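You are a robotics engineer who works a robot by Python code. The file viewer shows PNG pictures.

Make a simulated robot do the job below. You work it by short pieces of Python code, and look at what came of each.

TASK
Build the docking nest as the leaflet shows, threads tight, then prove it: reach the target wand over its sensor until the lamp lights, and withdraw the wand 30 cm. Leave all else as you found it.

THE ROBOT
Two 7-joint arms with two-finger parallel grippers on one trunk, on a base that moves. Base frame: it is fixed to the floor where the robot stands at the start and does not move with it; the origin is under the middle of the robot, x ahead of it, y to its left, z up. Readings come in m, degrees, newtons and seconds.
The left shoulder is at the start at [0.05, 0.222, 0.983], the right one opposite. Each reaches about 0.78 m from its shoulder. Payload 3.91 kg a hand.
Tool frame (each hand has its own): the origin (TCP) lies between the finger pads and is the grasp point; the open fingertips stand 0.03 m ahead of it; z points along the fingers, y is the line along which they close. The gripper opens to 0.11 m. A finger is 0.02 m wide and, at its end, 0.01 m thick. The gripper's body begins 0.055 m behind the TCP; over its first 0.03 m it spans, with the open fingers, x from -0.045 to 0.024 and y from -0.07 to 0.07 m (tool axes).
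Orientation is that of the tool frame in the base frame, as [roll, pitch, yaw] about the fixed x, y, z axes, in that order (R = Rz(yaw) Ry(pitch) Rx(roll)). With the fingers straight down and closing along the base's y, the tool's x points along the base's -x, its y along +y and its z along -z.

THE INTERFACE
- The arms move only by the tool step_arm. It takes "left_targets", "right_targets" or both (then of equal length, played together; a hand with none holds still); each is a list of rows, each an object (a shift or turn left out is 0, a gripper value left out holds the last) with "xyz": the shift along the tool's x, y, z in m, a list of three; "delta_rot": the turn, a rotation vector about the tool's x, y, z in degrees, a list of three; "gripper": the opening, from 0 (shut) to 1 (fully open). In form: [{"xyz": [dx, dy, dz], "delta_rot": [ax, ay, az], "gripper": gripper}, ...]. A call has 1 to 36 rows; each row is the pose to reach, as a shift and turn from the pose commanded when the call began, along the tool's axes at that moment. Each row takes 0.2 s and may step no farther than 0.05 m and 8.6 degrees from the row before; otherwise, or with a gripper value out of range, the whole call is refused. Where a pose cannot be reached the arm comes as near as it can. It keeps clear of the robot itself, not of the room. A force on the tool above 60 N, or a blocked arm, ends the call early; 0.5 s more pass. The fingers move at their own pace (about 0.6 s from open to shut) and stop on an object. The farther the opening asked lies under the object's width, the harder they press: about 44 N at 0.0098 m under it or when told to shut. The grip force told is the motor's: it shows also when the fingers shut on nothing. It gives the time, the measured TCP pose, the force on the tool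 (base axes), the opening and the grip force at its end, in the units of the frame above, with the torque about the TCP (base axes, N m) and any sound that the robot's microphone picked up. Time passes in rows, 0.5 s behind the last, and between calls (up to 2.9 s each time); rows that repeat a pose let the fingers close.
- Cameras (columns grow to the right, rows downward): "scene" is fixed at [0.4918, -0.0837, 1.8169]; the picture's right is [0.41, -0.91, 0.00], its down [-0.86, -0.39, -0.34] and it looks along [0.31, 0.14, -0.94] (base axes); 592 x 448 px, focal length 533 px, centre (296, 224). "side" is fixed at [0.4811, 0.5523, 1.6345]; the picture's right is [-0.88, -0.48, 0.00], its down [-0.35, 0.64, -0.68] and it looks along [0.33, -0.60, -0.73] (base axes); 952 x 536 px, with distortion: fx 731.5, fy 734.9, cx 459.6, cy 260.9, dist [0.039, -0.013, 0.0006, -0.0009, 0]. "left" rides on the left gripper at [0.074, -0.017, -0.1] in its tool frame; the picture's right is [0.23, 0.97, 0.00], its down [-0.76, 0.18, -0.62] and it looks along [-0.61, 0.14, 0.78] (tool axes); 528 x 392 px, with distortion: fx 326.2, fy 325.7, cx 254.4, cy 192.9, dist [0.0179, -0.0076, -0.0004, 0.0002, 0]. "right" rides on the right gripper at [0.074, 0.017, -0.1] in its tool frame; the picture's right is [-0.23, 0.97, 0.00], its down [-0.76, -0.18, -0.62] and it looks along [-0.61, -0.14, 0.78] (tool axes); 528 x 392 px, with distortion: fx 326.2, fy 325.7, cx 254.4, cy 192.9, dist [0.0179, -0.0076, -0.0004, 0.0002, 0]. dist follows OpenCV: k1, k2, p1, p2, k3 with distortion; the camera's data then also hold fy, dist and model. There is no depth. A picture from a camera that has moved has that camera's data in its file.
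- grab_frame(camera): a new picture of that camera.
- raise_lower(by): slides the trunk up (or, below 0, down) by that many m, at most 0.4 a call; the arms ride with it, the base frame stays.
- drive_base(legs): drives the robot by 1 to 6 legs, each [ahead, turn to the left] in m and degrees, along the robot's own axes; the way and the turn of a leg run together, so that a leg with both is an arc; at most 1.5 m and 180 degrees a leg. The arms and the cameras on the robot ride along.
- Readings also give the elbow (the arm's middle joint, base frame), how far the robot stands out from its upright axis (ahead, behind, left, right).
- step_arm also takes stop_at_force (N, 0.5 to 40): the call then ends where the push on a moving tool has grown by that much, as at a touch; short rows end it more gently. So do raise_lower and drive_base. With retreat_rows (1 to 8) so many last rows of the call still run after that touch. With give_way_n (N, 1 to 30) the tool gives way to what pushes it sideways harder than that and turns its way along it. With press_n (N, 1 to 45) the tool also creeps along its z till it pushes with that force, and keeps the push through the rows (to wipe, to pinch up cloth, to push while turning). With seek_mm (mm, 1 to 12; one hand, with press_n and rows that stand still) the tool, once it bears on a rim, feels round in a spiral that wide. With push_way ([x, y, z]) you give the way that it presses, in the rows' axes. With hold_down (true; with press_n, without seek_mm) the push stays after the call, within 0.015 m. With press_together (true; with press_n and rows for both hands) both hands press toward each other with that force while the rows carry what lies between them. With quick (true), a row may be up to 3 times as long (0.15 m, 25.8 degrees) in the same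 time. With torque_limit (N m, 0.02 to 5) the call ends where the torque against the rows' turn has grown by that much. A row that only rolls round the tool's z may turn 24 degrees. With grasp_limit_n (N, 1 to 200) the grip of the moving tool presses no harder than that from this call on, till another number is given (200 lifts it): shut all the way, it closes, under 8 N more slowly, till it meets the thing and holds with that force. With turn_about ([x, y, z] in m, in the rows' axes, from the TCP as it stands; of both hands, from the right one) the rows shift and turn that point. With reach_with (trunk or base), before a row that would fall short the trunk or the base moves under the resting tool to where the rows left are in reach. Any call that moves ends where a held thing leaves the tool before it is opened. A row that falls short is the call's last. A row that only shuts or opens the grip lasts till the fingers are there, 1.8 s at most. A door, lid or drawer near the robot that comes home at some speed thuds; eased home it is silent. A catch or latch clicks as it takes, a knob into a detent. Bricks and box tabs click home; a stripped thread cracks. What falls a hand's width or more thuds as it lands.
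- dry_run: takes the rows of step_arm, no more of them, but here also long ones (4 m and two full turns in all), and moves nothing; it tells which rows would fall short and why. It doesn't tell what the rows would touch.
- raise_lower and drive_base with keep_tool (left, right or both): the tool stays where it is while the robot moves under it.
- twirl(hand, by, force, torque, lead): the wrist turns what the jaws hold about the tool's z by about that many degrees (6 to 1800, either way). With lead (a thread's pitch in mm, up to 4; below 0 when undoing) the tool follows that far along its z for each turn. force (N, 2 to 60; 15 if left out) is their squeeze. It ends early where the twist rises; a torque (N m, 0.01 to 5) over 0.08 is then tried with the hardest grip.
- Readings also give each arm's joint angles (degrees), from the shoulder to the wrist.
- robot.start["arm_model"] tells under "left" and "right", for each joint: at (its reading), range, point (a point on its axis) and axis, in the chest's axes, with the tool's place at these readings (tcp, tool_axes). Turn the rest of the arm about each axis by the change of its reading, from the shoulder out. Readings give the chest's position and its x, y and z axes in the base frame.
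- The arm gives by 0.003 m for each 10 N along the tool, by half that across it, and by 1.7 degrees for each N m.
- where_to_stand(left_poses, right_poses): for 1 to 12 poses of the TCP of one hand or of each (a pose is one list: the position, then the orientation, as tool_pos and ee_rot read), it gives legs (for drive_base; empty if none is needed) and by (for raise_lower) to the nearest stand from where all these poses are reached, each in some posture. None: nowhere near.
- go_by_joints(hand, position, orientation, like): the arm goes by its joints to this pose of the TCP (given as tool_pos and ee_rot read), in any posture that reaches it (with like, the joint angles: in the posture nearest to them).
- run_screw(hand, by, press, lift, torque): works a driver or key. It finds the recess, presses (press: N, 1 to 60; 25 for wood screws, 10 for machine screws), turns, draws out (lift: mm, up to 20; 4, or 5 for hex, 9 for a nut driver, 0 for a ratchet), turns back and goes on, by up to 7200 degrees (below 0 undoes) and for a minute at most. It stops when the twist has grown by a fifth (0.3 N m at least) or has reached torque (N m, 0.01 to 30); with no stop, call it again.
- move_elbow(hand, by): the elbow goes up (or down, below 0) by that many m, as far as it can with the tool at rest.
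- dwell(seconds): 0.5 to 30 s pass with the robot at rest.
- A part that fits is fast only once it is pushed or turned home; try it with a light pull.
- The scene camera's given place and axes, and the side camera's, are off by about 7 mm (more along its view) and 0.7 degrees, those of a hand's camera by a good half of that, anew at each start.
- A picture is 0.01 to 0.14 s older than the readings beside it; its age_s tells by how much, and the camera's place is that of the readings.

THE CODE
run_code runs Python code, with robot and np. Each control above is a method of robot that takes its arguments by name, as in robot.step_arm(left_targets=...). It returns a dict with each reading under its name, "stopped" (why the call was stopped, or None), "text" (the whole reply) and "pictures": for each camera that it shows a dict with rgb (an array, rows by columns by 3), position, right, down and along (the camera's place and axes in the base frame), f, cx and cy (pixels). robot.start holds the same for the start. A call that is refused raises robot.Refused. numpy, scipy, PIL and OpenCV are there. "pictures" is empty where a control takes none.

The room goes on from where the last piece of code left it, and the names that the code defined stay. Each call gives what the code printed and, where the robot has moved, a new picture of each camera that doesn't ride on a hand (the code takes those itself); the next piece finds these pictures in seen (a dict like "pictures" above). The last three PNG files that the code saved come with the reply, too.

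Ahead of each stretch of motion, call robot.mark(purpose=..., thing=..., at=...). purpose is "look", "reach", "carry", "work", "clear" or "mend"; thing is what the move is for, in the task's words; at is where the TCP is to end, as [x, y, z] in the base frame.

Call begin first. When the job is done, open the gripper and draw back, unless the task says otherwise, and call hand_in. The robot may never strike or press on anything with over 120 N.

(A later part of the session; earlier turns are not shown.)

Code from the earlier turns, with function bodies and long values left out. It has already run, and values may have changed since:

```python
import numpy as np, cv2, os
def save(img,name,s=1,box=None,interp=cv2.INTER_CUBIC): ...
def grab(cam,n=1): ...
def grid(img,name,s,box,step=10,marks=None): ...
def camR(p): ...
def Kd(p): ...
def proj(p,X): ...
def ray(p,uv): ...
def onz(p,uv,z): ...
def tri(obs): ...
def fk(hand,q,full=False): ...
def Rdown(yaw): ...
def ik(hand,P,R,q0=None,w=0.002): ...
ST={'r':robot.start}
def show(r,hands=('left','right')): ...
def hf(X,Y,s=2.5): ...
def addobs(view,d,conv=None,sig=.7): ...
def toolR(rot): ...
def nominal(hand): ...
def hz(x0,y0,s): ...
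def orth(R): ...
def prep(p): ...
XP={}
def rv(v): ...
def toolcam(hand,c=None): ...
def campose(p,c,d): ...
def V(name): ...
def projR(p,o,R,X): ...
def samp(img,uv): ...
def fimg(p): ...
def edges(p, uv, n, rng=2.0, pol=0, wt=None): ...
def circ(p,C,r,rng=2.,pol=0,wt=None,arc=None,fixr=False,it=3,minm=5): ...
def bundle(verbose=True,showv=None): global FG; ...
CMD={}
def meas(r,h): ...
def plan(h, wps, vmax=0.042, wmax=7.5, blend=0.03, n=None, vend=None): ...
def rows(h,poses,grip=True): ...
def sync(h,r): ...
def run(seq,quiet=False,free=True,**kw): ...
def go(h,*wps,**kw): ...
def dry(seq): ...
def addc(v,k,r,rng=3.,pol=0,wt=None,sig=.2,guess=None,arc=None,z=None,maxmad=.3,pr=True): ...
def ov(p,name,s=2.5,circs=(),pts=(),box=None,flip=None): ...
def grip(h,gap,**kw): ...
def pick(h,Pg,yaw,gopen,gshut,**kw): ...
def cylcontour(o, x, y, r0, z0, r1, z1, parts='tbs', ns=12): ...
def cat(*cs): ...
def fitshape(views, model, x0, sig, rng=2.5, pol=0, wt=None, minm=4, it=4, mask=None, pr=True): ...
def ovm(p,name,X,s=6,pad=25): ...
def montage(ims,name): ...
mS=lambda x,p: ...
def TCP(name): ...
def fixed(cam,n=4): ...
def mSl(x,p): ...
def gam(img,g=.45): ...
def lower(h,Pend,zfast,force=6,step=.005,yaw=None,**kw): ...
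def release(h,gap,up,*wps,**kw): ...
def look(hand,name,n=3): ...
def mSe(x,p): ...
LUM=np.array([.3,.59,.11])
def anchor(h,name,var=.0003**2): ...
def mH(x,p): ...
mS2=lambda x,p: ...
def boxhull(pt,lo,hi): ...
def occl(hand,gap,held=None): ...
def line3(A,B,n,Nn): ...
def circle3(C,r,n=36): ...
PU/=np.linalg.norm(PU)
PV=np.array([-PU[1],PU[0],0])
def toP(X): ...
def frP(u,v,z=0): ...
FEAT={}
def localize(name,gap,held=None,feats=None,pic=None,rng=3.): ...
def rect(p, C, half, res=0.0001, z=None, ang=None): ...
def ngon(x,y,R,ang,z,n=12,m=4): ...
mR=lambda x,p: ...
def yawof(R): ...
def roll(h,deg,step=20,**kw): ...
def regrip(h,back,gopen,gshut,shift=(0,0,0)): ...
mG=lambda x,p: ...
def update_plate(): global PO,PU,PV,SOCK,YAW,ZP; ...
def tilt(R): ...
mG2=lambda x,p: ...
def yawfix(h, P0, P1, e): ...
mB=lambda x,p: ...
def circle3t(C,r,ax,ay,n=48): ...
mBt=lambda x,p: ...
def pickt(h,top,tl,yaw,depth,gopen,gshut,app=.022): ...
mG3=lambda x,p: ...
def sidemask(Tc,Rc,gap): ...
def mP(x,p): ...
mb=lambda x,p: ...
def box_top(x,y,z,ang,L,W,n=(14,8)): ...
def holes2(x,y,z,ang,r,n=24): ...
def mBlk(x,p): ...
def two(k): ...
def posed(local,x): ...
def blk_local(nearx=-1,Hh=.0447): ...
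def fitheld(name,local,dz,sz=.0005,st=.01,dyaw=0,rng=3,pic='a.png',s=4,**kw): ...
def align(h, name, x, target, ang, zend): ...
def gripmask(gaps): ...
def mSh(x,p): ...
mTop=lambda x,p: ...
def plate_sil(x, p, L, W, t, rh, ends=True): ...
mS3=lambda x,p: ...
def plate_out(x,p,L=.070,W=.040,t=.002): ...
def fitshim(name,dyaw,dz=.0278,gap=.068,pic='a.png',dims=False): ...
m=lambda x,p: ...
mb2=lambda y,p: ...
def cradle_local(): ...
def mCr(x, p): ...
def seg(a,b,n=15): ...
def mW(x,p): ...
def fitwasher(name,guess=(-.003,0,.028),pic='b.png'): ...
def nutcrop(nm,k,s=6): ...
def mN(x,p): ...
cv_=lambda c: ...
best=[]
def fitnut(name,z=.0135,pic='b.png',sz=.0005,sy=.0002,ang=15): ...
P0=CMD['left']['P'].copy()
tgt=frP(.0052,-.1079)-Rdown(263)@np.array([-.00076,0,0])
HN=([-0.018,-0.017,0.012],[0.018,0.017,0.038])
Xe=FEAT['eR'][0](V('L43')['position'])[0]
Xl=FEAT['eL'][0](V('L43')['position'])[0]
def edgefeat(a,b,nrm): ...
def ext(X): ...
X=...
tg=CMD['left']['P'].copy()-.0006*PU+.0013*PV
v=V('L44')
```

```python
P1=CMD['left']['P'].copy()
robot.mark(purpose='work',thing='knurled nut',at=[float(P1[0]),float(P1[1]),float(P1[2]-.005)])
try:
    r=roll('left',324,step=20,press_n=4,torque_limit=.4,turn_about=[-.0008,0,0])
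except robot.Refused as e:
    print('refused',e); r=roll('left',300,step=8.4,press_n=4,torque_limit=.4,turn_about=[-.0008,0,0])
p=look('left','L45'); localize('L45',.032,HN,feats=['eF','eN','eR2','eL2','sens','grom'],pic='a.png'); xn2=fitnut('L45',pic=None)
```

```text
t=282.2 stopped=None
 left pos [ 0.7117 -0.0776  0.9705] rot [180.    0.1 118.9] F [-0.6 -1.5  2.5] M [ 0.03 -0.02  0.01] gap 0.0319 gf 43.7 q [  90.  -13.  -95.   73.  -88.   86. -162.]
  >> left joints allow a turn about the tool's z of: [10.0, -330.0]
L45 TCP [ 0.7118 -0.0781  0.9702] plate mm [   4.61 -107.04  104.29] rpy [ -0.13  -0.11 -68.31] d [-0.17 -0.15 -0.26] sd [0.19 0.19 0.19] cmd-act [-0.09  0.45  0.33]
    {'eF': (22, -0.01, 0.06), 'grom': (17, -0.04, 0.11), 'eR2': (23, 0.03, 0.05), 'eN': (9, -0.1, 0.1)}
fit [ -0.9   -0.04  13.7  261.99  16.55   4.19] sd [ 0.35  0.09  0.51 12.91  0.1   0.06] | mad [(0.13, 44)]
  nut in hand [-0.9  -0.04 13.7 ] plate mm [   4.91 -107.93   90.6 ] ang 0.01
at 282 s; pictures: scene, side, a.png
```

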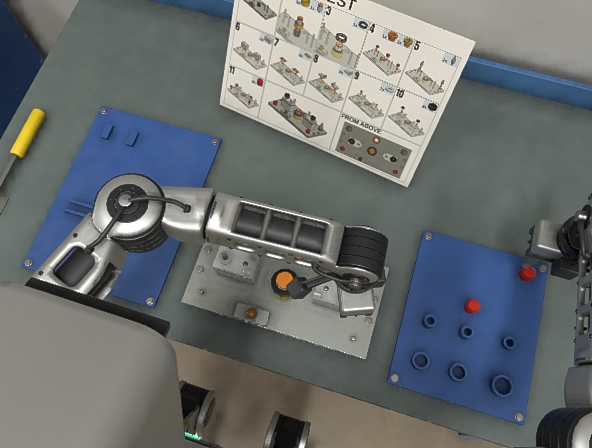

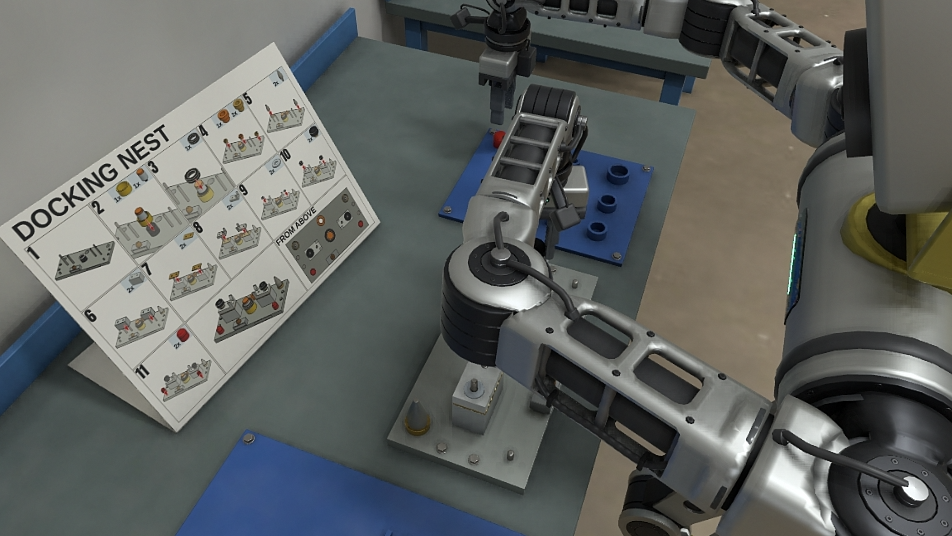

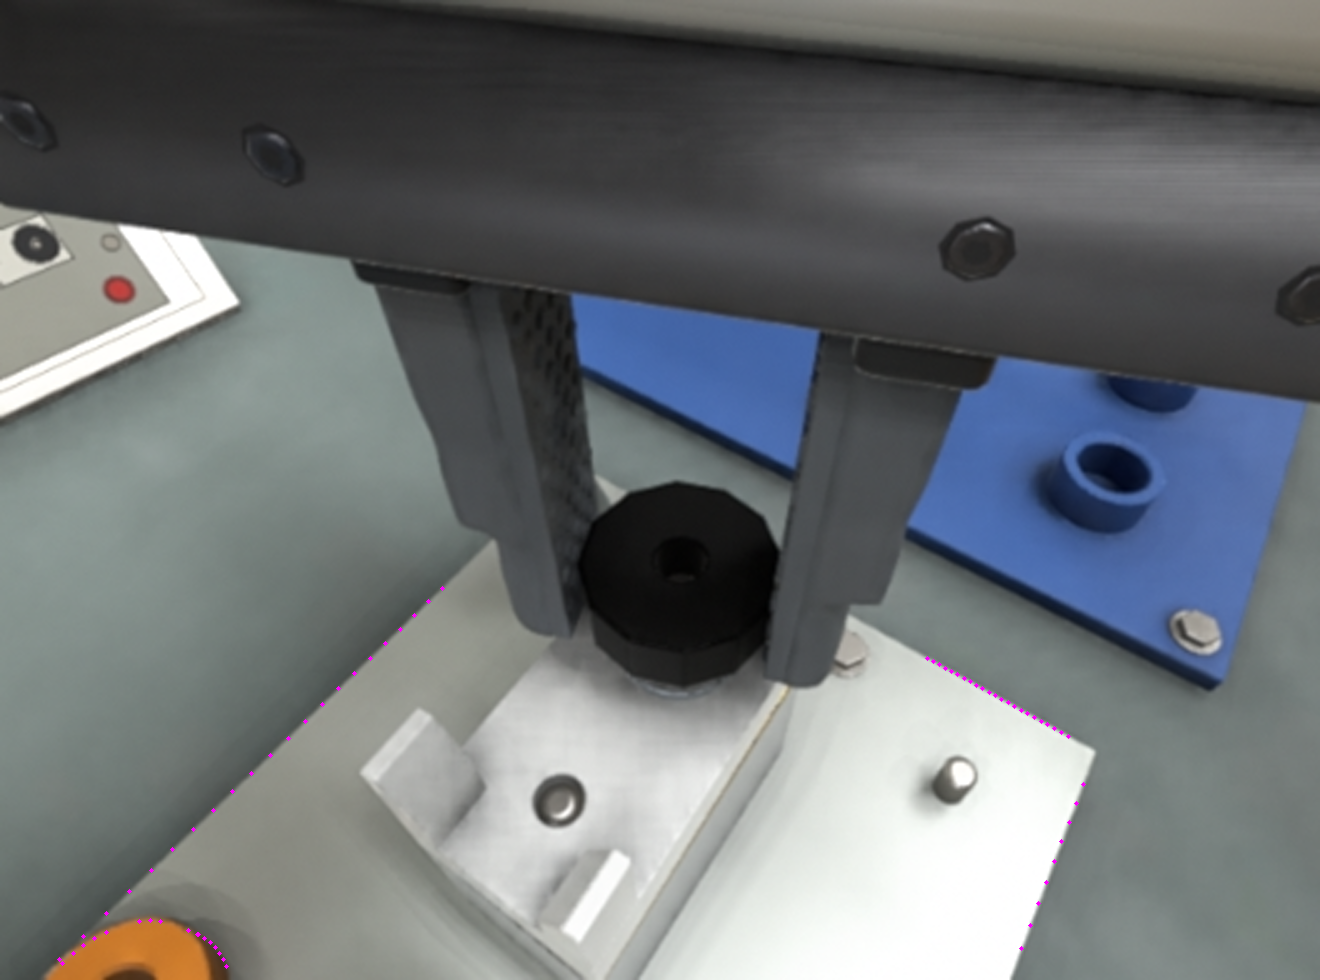

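```python
T,Rr=TCP('L45'); sh=Rr@np.array([-.0008,0,0])+[0,0,.0008]
r=regrip('left',330,.041,.02,shift=sh)
r=roll('left',330,step=20,press_n=4,torque_limit=.4)
p=look('left','L46'); localize('L46',.032,HN,feats=['eF','eN','eR2','eL2','sens','grom']); xn2=fitnut('L46',pic=None); save(p['rgb'][::-1,::-1].copy(),'a.png',2)
```

```text
t=286.1 stopped=None
 left pos [ 0.7122 -0.0776  0.9701] rot [179.8  -0.1  89. ] F [-1.4  0.8  0.8] M [-0.06  0.02  0.02] gap 0.0319 gf 44.0 q [  96.  -14. -100.   73.  -81.   80.  168.]
t=290.0 stopped=None
 left pos [ 0.7121 -0.0786  0.9681] rot [179.9   0.  118.7] F [-2.1 -0.6  2.7] M [-0.01  0.04  0.04] gap 0.0319 gf 43.9 q [  90.  -14.  -95.   72.  -88.   86. -162.]
  >> left joints allow a turn about the tool's z of: [10.0, -330.0]
L46 TCP [ 0.7116 -0.0783  0.9685] plate mm [   4.34 -107.28  102.66] rpy [  0.12  -0.03 -68.43] d [-0.13  0.56 -0.11] sd [0.19 0.19 0.19] cmd-act [ 0.54 -0.28 -0.44]
    {'eF': (22, -0.06, 0.07), 'grom': (21, -0.24, 0.25), 'eR2': (22, 0.13, 0.13), 'eN': (10, -0.21, 0.21)}
fit [ -0.65  -0.01  13.55 257.64  16.82   4.49] sd [ 0.3   0.08  0.45 12.08  0.08  0.05] | mad [(0.09, 46)]
  nut in hand [-0.65 -0.01 13.55] plate mm [   4.6  -107.88   89.11] ang -0.24
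at 290 s; pictures: scene, side, a.png
```

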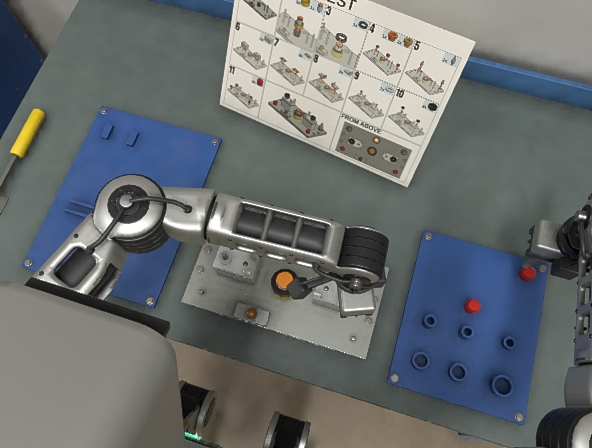

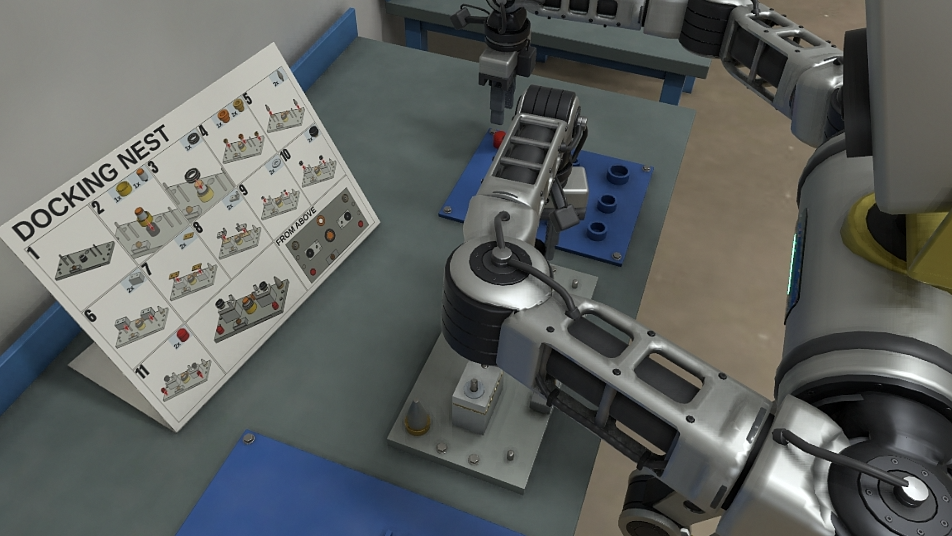

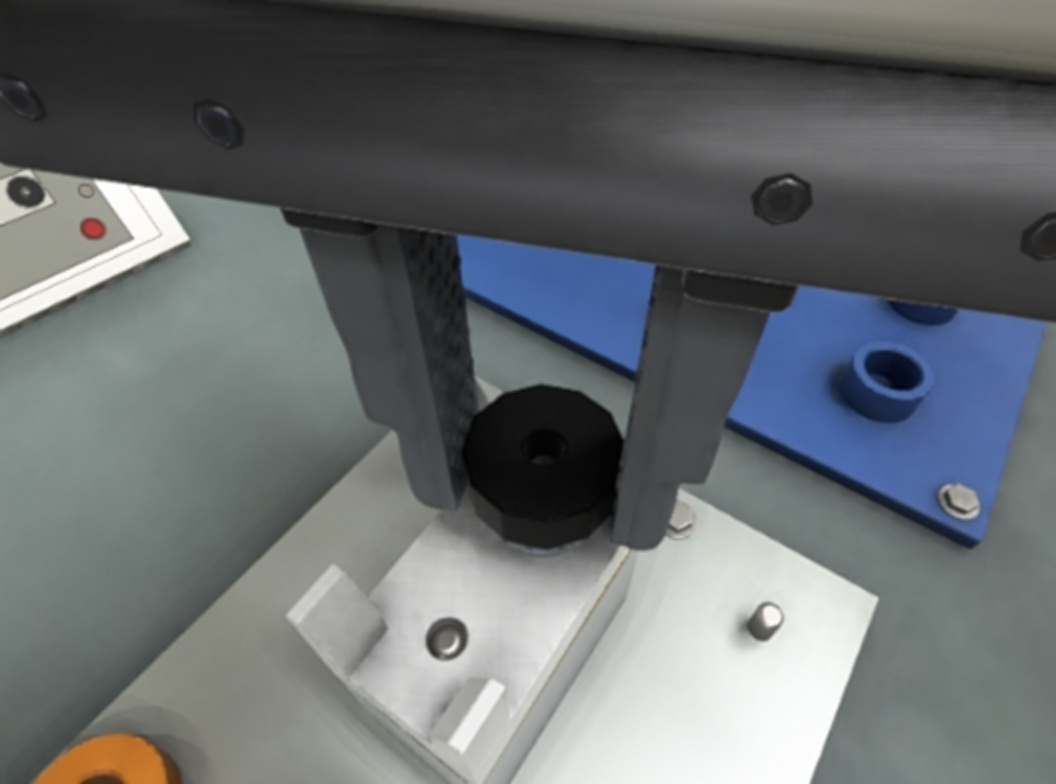

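```python
T,Rr=TCP('L46'); sh=Rr@np.array([-.0004,0,0])+[-.0003,0,.001]
r=regrip('left',330,.041,.02,shift=sh)
r=roll('left',330,step=20,press_n=4,torque_limit=.4)
p=look('left','L47'); localize('L47',.032,HN,feats=['eF','eN','eR2','eL2','sens','grom']); xn2=fitnut('L47',pic=None); save(p['rgb'][::-1,::-1].copy(),'a.png',2)
```

```text
t=293.9 stopped=None
 left pos [ 0.7125 -0.079   0.9676] rot [179.9  -0.1  89.1] F [0.4 0.8 0. ] M [0.   0.04 0.05] gap 0.0325 gf 43.7 q [  96.  -14. -101.   72.  -81.   80.  168.]
t=297.8 stopped=None
 left pos [ 0.7128 -0.0802  0.9684] rot [180.   -0.1 119.1] F [-0.8 -0.3  4.7] M [0.03 0.05 0.03] gap 0.0325 gf 44.1 q [  90.  -14.  -95.   72.  -88.   85. -162.]
  >> left joints allow a turn about the tool's z of: [10.0, -330.0]
L47 TCP [ 0.712  -0.0788  0.967 ] plate mm [   4.71 -107.82  101.13] rpy [  0.04   0.02 -68.03] d [-0.53  0.37 -1.17] sd [0.21 0.19 0.2 ] cmd-act [ 0.81 -1.39  1.39]
    {'eF': (22, -0.08, 0.11), 'grom': (19, -0.26, 0.32), 'eR2': (23, 0.06, 0.06), 'eN': (9, -0.41, 0.41)}
fit [ -0.45  -0.04  13.44 438.32  16.96   4.57] sd [ 0.31  0.09  0.45 19.76  0.1   0.05] | mad [(0.21, 43)]
  nut in hand [-0.45 -0.04 13.44] plate mm [   4.85 -108.24   87.69] ang 10.11
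at 298 s; pictures: scene, side, a.png
```

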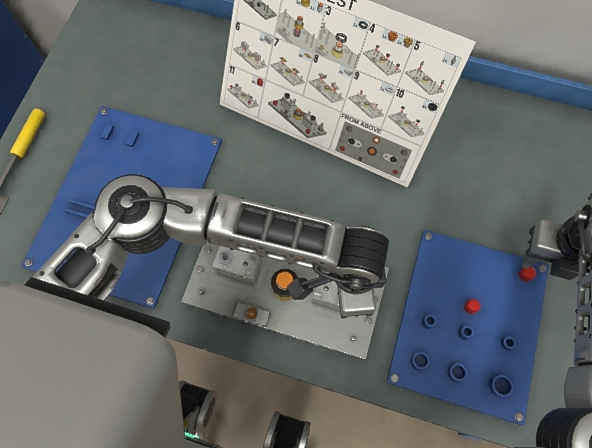

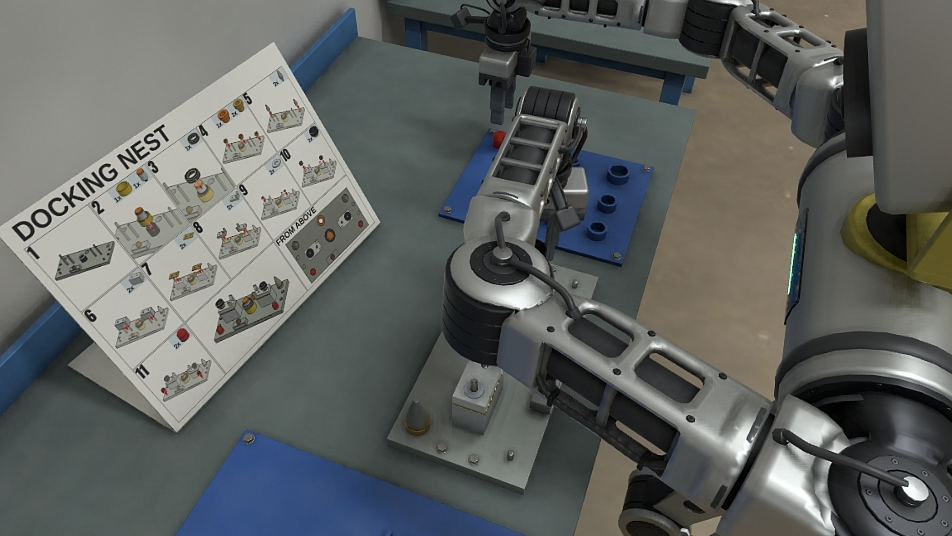

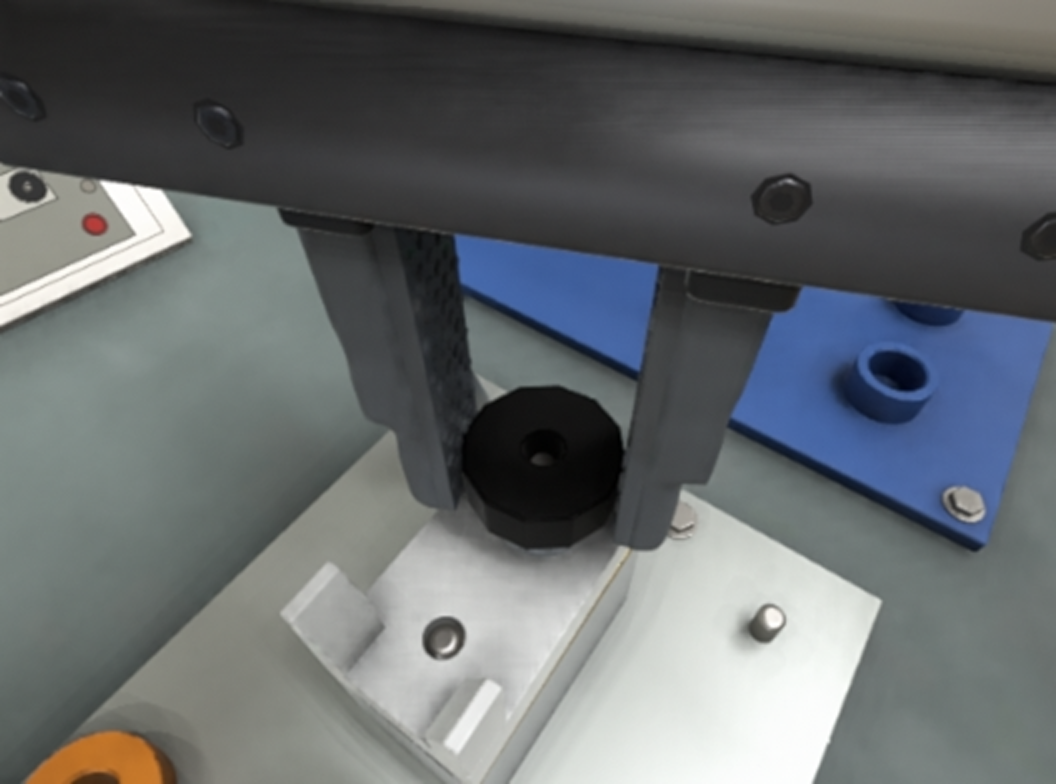

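```python
def regrip(h,back,gopen,gshut,shift=(0,0,0)):
    sh=[float(a) for a in CMD[h]['R'].T@np.array(shift,float)]; n=int(np.ceil(abs(back)/23.6))
    rws=[dict(xyz=[0,0,0],delta_rot=[0,0,0],gripper=gopen/.11),dict(xyz=sh,delta_rot=[0,0,-8.])]+[dict(xyz=sh,delta_rot=[0,0,float(a)]) for a in np.linspace(-8,-back,n+1)[1:]]
    rws+=[dict(xyz=sh,delta_rot=[0,0,-float(back)]),dict(xyz=sh,delta_rot=[0,0,-float(back)],gripper=gshut/.11)]
    r=robot.step_arm(**{h+'_targets':rws}); ST['r']=r; sync(h,r); CMD[h]['g']=gshut/.11; show(r,[h]); return r
T,Rr=TCP('L47'); sh=Rr@np.array([-.0002,0,0])+[-.0002,0,.0012]
r=regrip('left',320,.041,.02,shift=sh)
r=roll('left',320,step=12,press_n=4,torque_limit=.4)
p=look('left','L48'); localize('L48',.032,HN,feats=['eF','eN','eR2','eL2','sens','grom']); xn2=fitnut('L48',pic=None); save(p['rgb'][::-1,::-1].copy(),'a.png',2)
```

```text
t=302.4 stopped=None
 left pos [ 0.7119 -0.0778  0.9656] rot [179.9   0.1  79. ] F [ 0.7 -0.2 -0.1] M [ 0.03 -0.02  0.05] gap 0.0320 gf 44.0 q [  95.  -14. -101.   72.  -82.   80.  157.]
t=308.3 stopped=None
 left pos [ 0.7112 -0.0777  0.9659] rot [-179.9    0.2  118.9] F [-1.  -1.3  4.8] M [ 0.1  -0.01  0.05] gap 0.0320 gf 44.6 q [  90.  -14.  -95.   72.  -88.   85. -162.]
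  >> left joints allow a turn about the tool's z of: [10.0, -330.0]
L48 TCP [ 0.7118 -0.0784  0.9647] plate mm [   4.62 -107.4    98.79] rpy [ -0.2   -0.09 -68.23] d [ 0.1  -0.14 -0.56] sd [0.18 0.18 0.18] cmd-act [-0.65  0.7   1.23]
    {'eF': (21, -0.06, 0.07), 'grom': (21, -0.07, 0.21), 'eR2': (23, 0.03, 0.04), 'eN': (10, -0.13, 0.13)}
fit [ -1.3    0.15  13.23 313.27  17.     4.55] sd [ 0.37  0.09  0.54 12.61  0.1   0.05] | mad [(0.09, 46)]
  nut in hand [-1.3   0.15 13.23] plate mm [   5.23 -108.59   85.56] ang 2.95
at 308 s; pictures: scene, side, a.png
```

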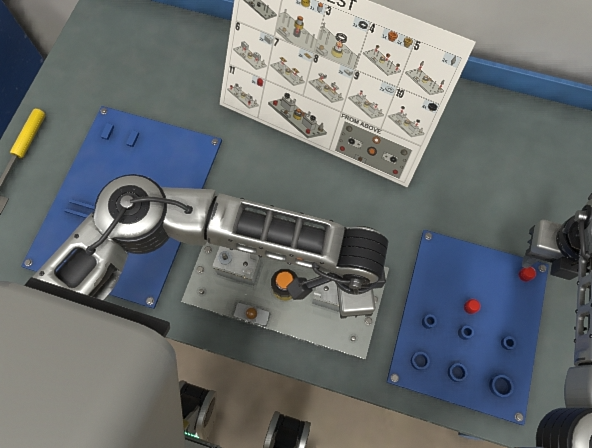

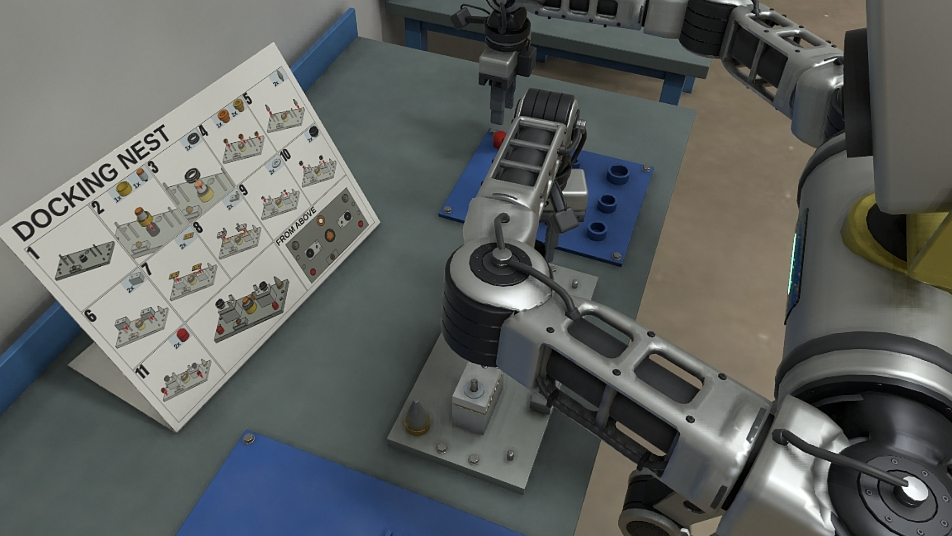

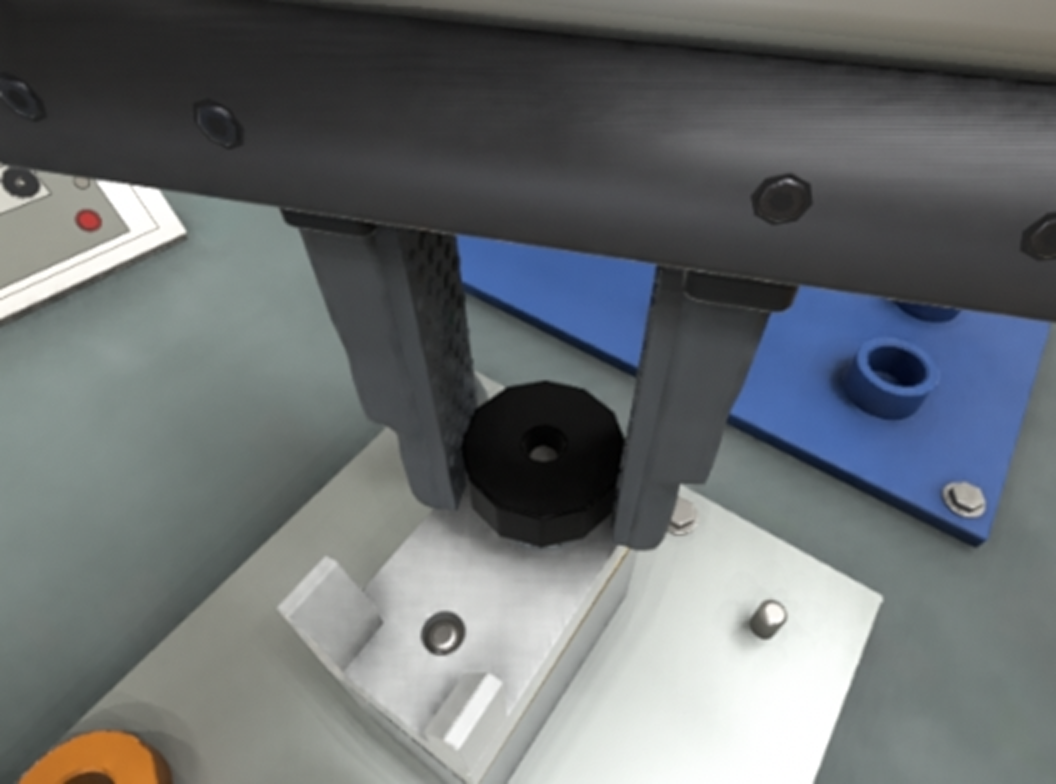

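```python
T,Rr=TCP('L48'); sh=Rr@np.array([-.0005,0,0])+[0,0,.0015]
r=regrip('left',327,.041,.02,shift=sh)
r=roll('left',288,step=8,press_n=4,torque_limit=.4)
p=look('left','L49'); localize('L49',.032,HN,feats=['eF','eN','eR2','eL2','sens','grom']); xn2=fitnut('L49',pic=None); save(p['rgb'][::-1,::-1].copy(),'a.png',2)
```

```text
t=313.1 stopped=None
 left pos [ 0.7116 -0.078   0.9657] rot [179.9  -0.1  86.2] F [-1.9  0.5 -0.4] M [0.07 0.   0.04] gap 0.0316 gf 44.0 q [  95.  -15. -101.   72.  -81.   80.  165.]
t=322.4 stopped=stopped in row 30 (left hand): the torque grew by the amount asked; the commanded pose is now the measured one
 left pos [ 0.712  -0.079   0.9643] rot [-179.7   -0.3 -143.7] F [ 0.9 -0.6  0.3] M [ 0.1   0.   -0.22] gap 0.0316 gf 44.4 q [ 91. -14. -96.  73. -87.  84. -65.]
  >> left joints allow a turn about the tool's z of: [100.0, -240.0] | stopped in row 30 (left hand): the torque grew by the amount asked; the commanded pose is now the measured one
L49 TCP [ 0.7124 -0.0787  0.9639] plate mm [   5.13 -107.72   98.02] rpy [-0.45  0.12 29.08] d [-0.15 -0.04 -1.5 ] sd [0.17 0.14 0.23] cmd-act [-0.39 -0.34  0.4 ]
    {'eL2': (17, -0.16, 0.16), 'sens': (6, -0.35, 0.35), 'eR2': (49, -0.03, 0.03), 'grom': (11, -0.03, 0.23), 'eF': (17, -0.08, 0.08), 'eN': (19, 0.05, 0.12)}
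fit [ -1.     0.34  13.15 271.22  17.1    4.52] sd [ 0.44  0.11  0.66 11.85  0.11  0.05] | mad [(0.09, 47)]
  nut in hand [-1.    0.34 13.15] plate mm [   5.83 -107.04   84.86] ang 0.54
at 322 s; pictures: scene, side, a.png
```

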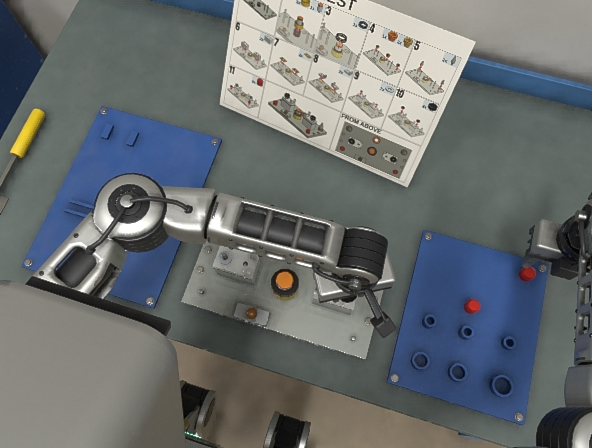

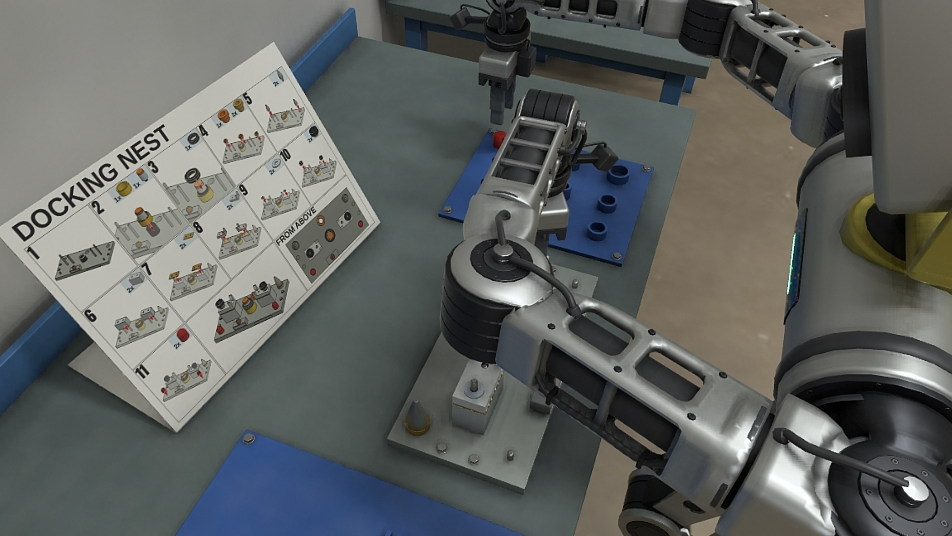

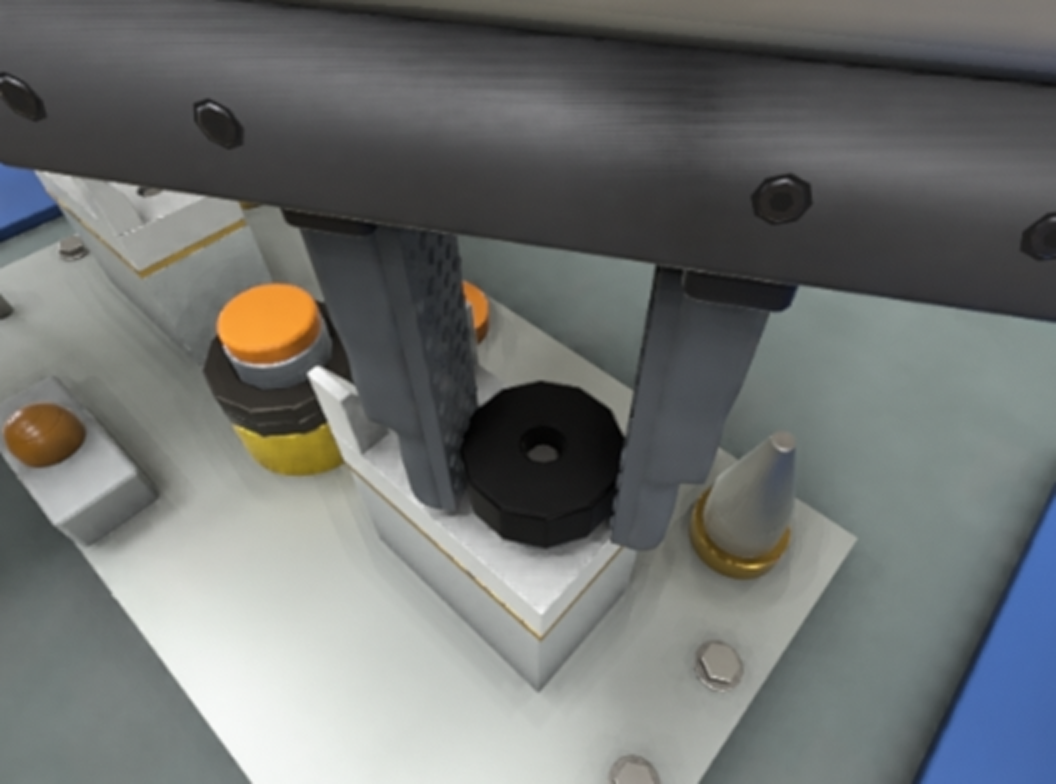

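```python
r=roll('left',30,step=1.5,torque_limit=1.05)
p=look('left','L50'); localize('L50',.032,HN,feats=['eF','eN','eR2','eL2','sens','grom']); xn2=fitnut('L50',pic=None); save(p['rgb'][::-1,::-1].copy(),'a.png',2)
```

```text
t=326.9 stopped=None
 left pos [ 0.7124 -0.0789  0.9643] rot [-179.8    0.  -171.9] F [-1.9 -1.2  0.2] M [ 0.   -0.03  0.75] gap 0.0317 gf 44.3 q [ 91. -14. -96.  72. -87.  84. -93.]
  >> left joints allow a turn about the tool's z of: [70.0, -270.0]
L50 TCP [ 0.7119 -0.0789  0.9642] plate mm [   4.56 -107.94   98.37] rpy [-0.17  0.01  0.96] d [-0.34 -0.41 -0.36] sd [0.25 0.17 0.25] cmd-act [0.54 0.04 0.05]
    {'eF': (25, 0.09, 0.11), 'grom': (33, 0.08, 0.22), 'sens': (8, 0.06, 0.8), 'eR2': (49, 0.01, 0.09)}
fit [ -0.63   0.3   13.19 221.29  17.05   4.49] sd [ 0.41  0.11  0.61 12.63  0.11  0.06] | mad [(0.11, 44)]
  nut in hand [-0.63  0.3  13.19] plate mm [   5.18 -107.67   85.17] ang -2.32
at 327 s; pictures: scene, side, a.png
```

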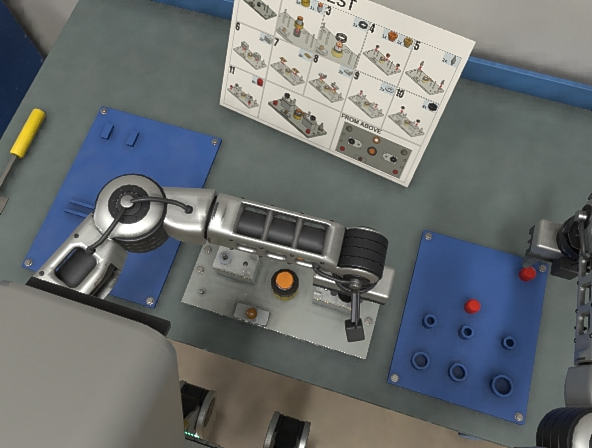

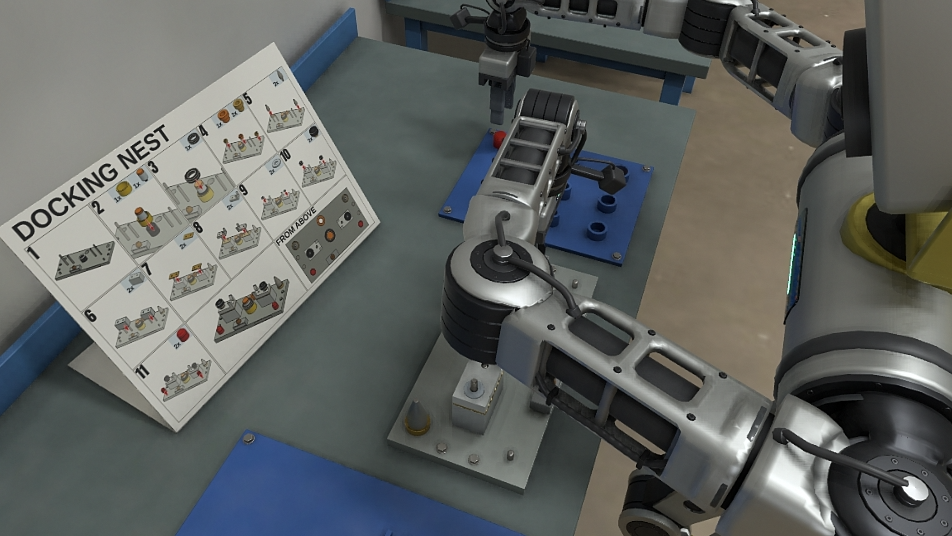

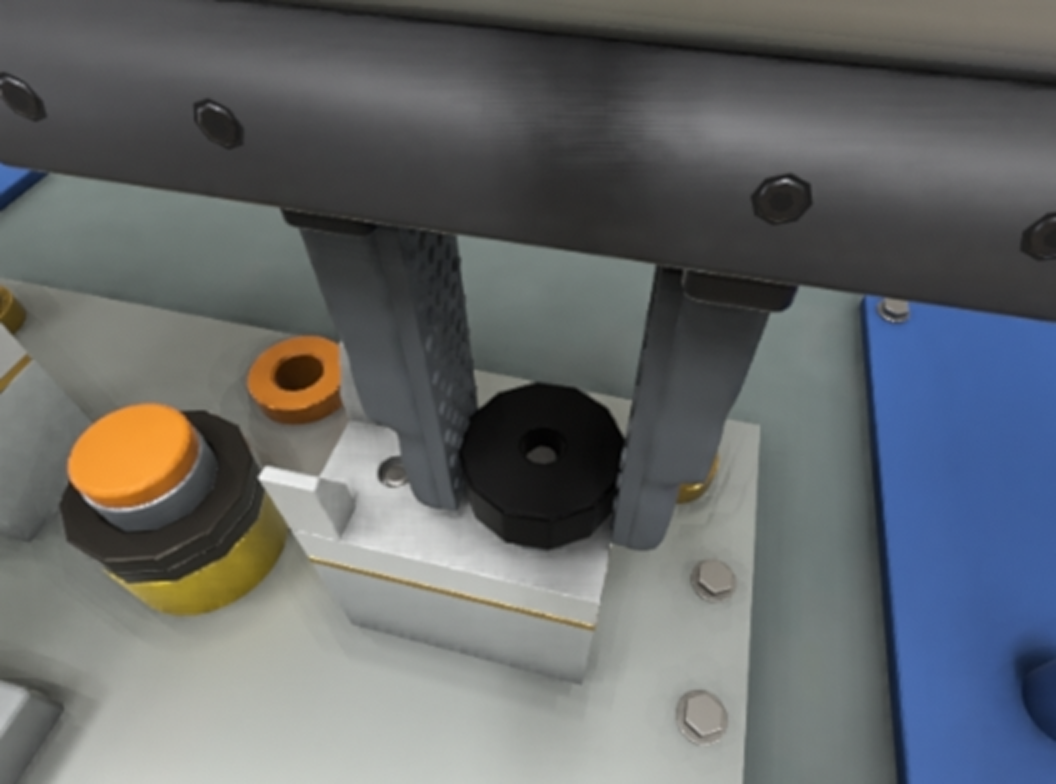

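```python
r=roll('left',15,step=1.5,torque_limit=.22)
p=look('left','L51'); xn2=fitnut('L51',pic=None)
```

```text
t=329.8 stopped=None
 left pos [ 0.7123 -0.0789  0.9642] rot [-179.9    0.2  172.7] F [-0.3  0.4  0.4] M [0.12 0.01 0.47] gap 0.0327 gf 43.6 q [  91.  -14.  -96.   72.  -88.   84. -108.]
  >> left joints allow a turn about the tool's z of: [60.0, -280.0]
fit [ -0.72   0.27  13.22 468.5   16.98   4.55] sd [ 0.38  0.1   0.57 11.7   0.1   0.06] | mad [(0.1, 44)]
  nut in hand [-0.72  0.27 13.22] plate mm [   5.77 -107.8    85.01] ang 11.84
at 330 s; pictures: scene, side
```

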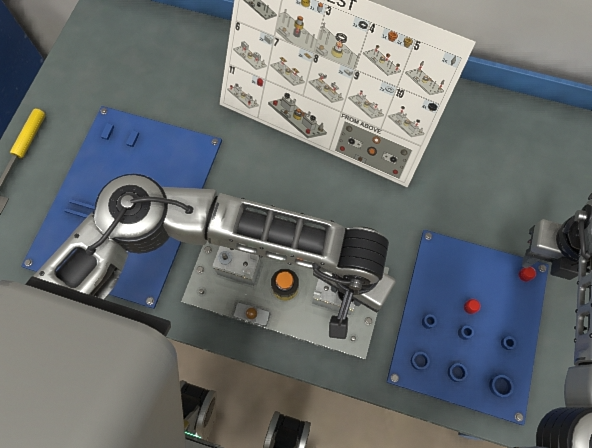

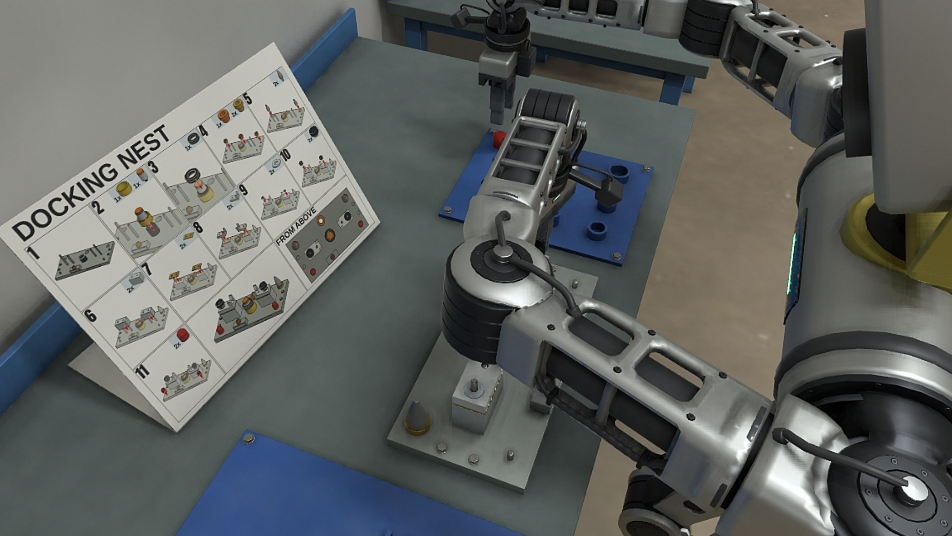

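```python
na=np.r_[best[2][:2],.881]; y0=yawof(CMD['left']['R']); print(y0)
robot.mark(purpose='reach',thing='knurled nut',at=[float(na[0]),float(na[1]),.896])
r=release('left',.043,.04,([.70,.06,1.01],40),([na[0]+.003,na[1]-.06,.99],105),([na[0],na[1],.927],114.5),vmax=.04)
p=look('left','L52'); v=V('L52')
xn=fitshape([v],mN,np.r_[na,np.radians(9.5),.0167,.0045],[.003,.003,.0005,.1,.0003,.0003],rng=4); print(np.degrees(xn[3])%30)
ovm(v,'b.png',mN(xn,v)[0],7,pad=40); print(TCP('L52')[0],CMD['left']['P'])
sv=fixed('side'); ov(sv,'a.png',8,box=(470,225,590,335))
```

```text
-7.300000000000012
left rows 22 err mm [ 5.8  0.6 -1.5] deg [-0.2   0.46 -0.9 ]
t=335.1 stopped=None
 left pos [0.6827 0.3865 0.9255] rot [179.5   0.  -66.4] F [-0.1  0.1 -0.3] M [ 0.   -0.02  0.03] gap 0.0428 gf 0.1 q [  91.   67. -104.  109.  -94.   78.  -31.]
  >> left joints allow a turn about the tool's z of: [140.0, -200.0]
fit [677.7  385.93 881.06 152.14  16.89   4.67] sd [0.18 0.21 0.5  7.63 0.06 0.09] | mad [(0.13, 87)]
8.71705306442352
[0.6825 0.3868 0.9254] [0.6827 0.3865 0.9255]
at 335 s; pictures: scene, side, b.png, a.png
```

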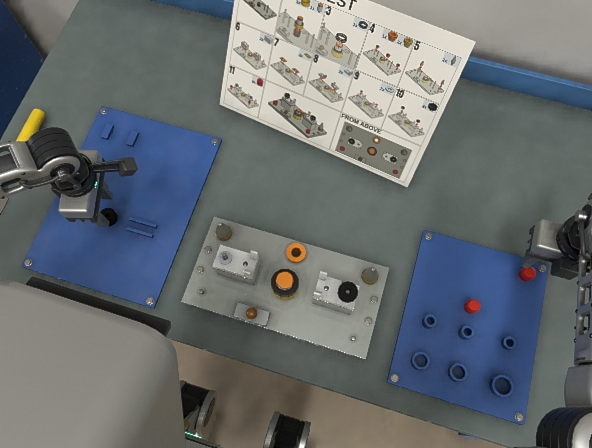

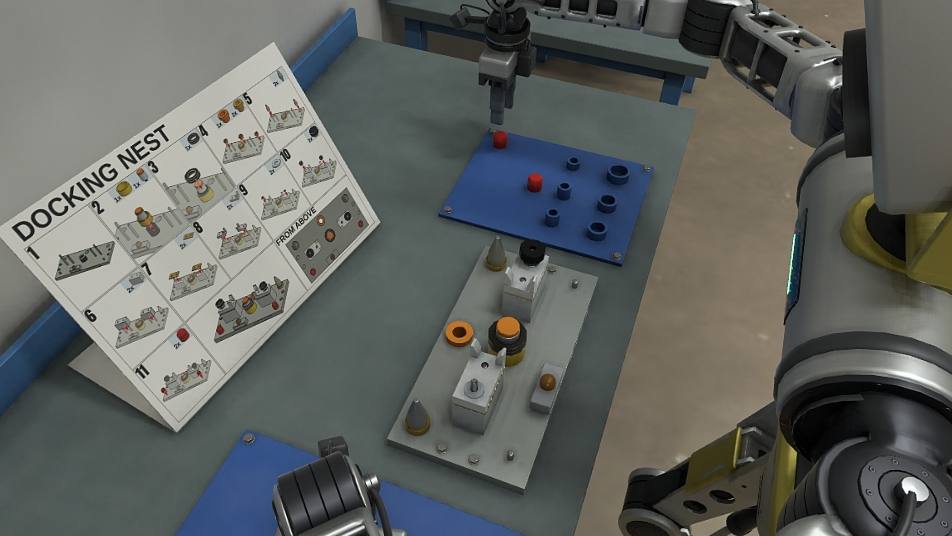

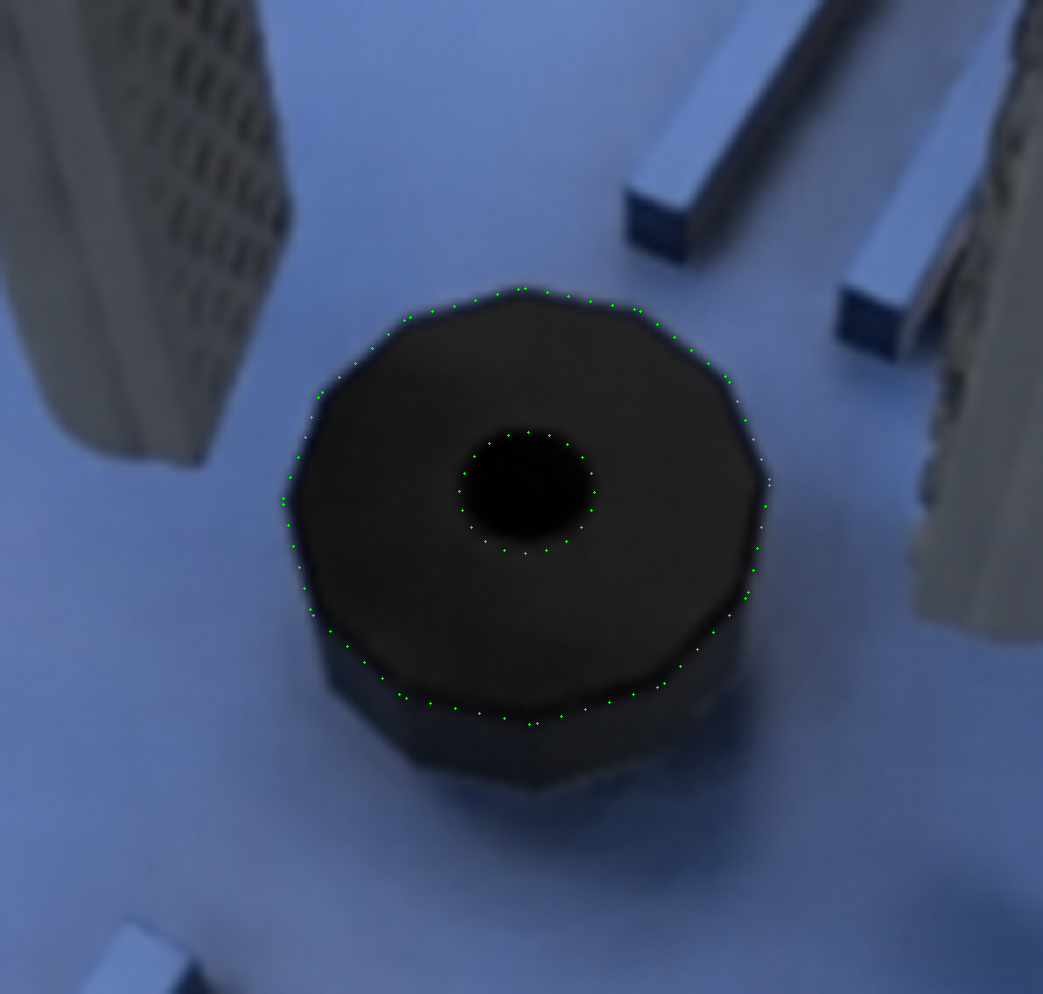

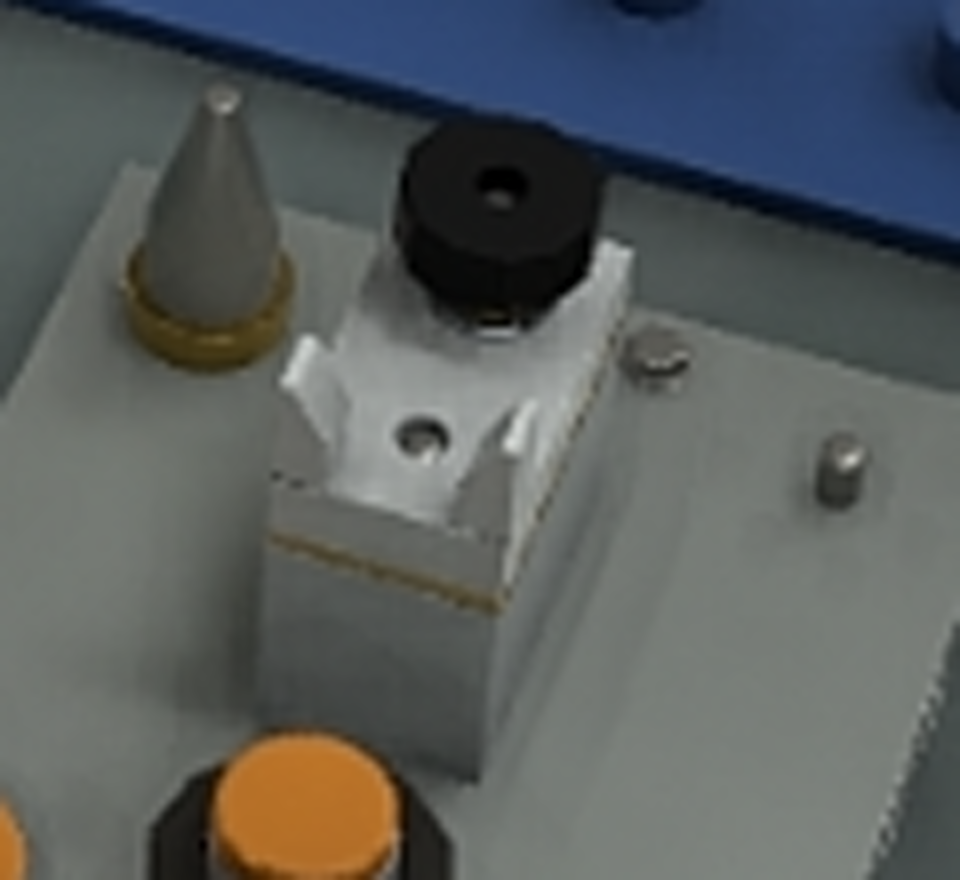

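```python
T=TCP('L52')[0]; CMD['left']['P']=(CMD['left']['P']+T)/2
r=pick('left',[.6775,.3864,.8953],114.,.043,.02)
p=look('left','L53'); xn2=fitnut('L53',pic='b.png')
```

```text
left rows 4 err mm [ 0.1 -1.3 -0.3] deg [ 0.13 -0.05 -0.  ]
t=336.6 stopped=None
 left pos [0.6776 0.3851 0.895 ] rot [-179.9    0.1  -66. ] F [-1.  -0.5  0.4] M [0.   0.04 0.  ] gap 0.0318 gf 44.0 q [  87.   67. -106.  109.  -97.   74.  -29.]
  >> left joints allow a turn about the tool's z of: [140.0, -200.0]
fit [ -0.08  -0.02  13.67 265.1   16.61   4.5 ] sd [ 0.33  0.08  0.49 12.62  0.09  0.05] | mad [(0.13, 50)]
  nut in hand [-0.08 -0.02 13.67] plate mm [ 28.5  356.97  15.55] ang 0.19
at 337 s; pictures: scene, side, b.png
```

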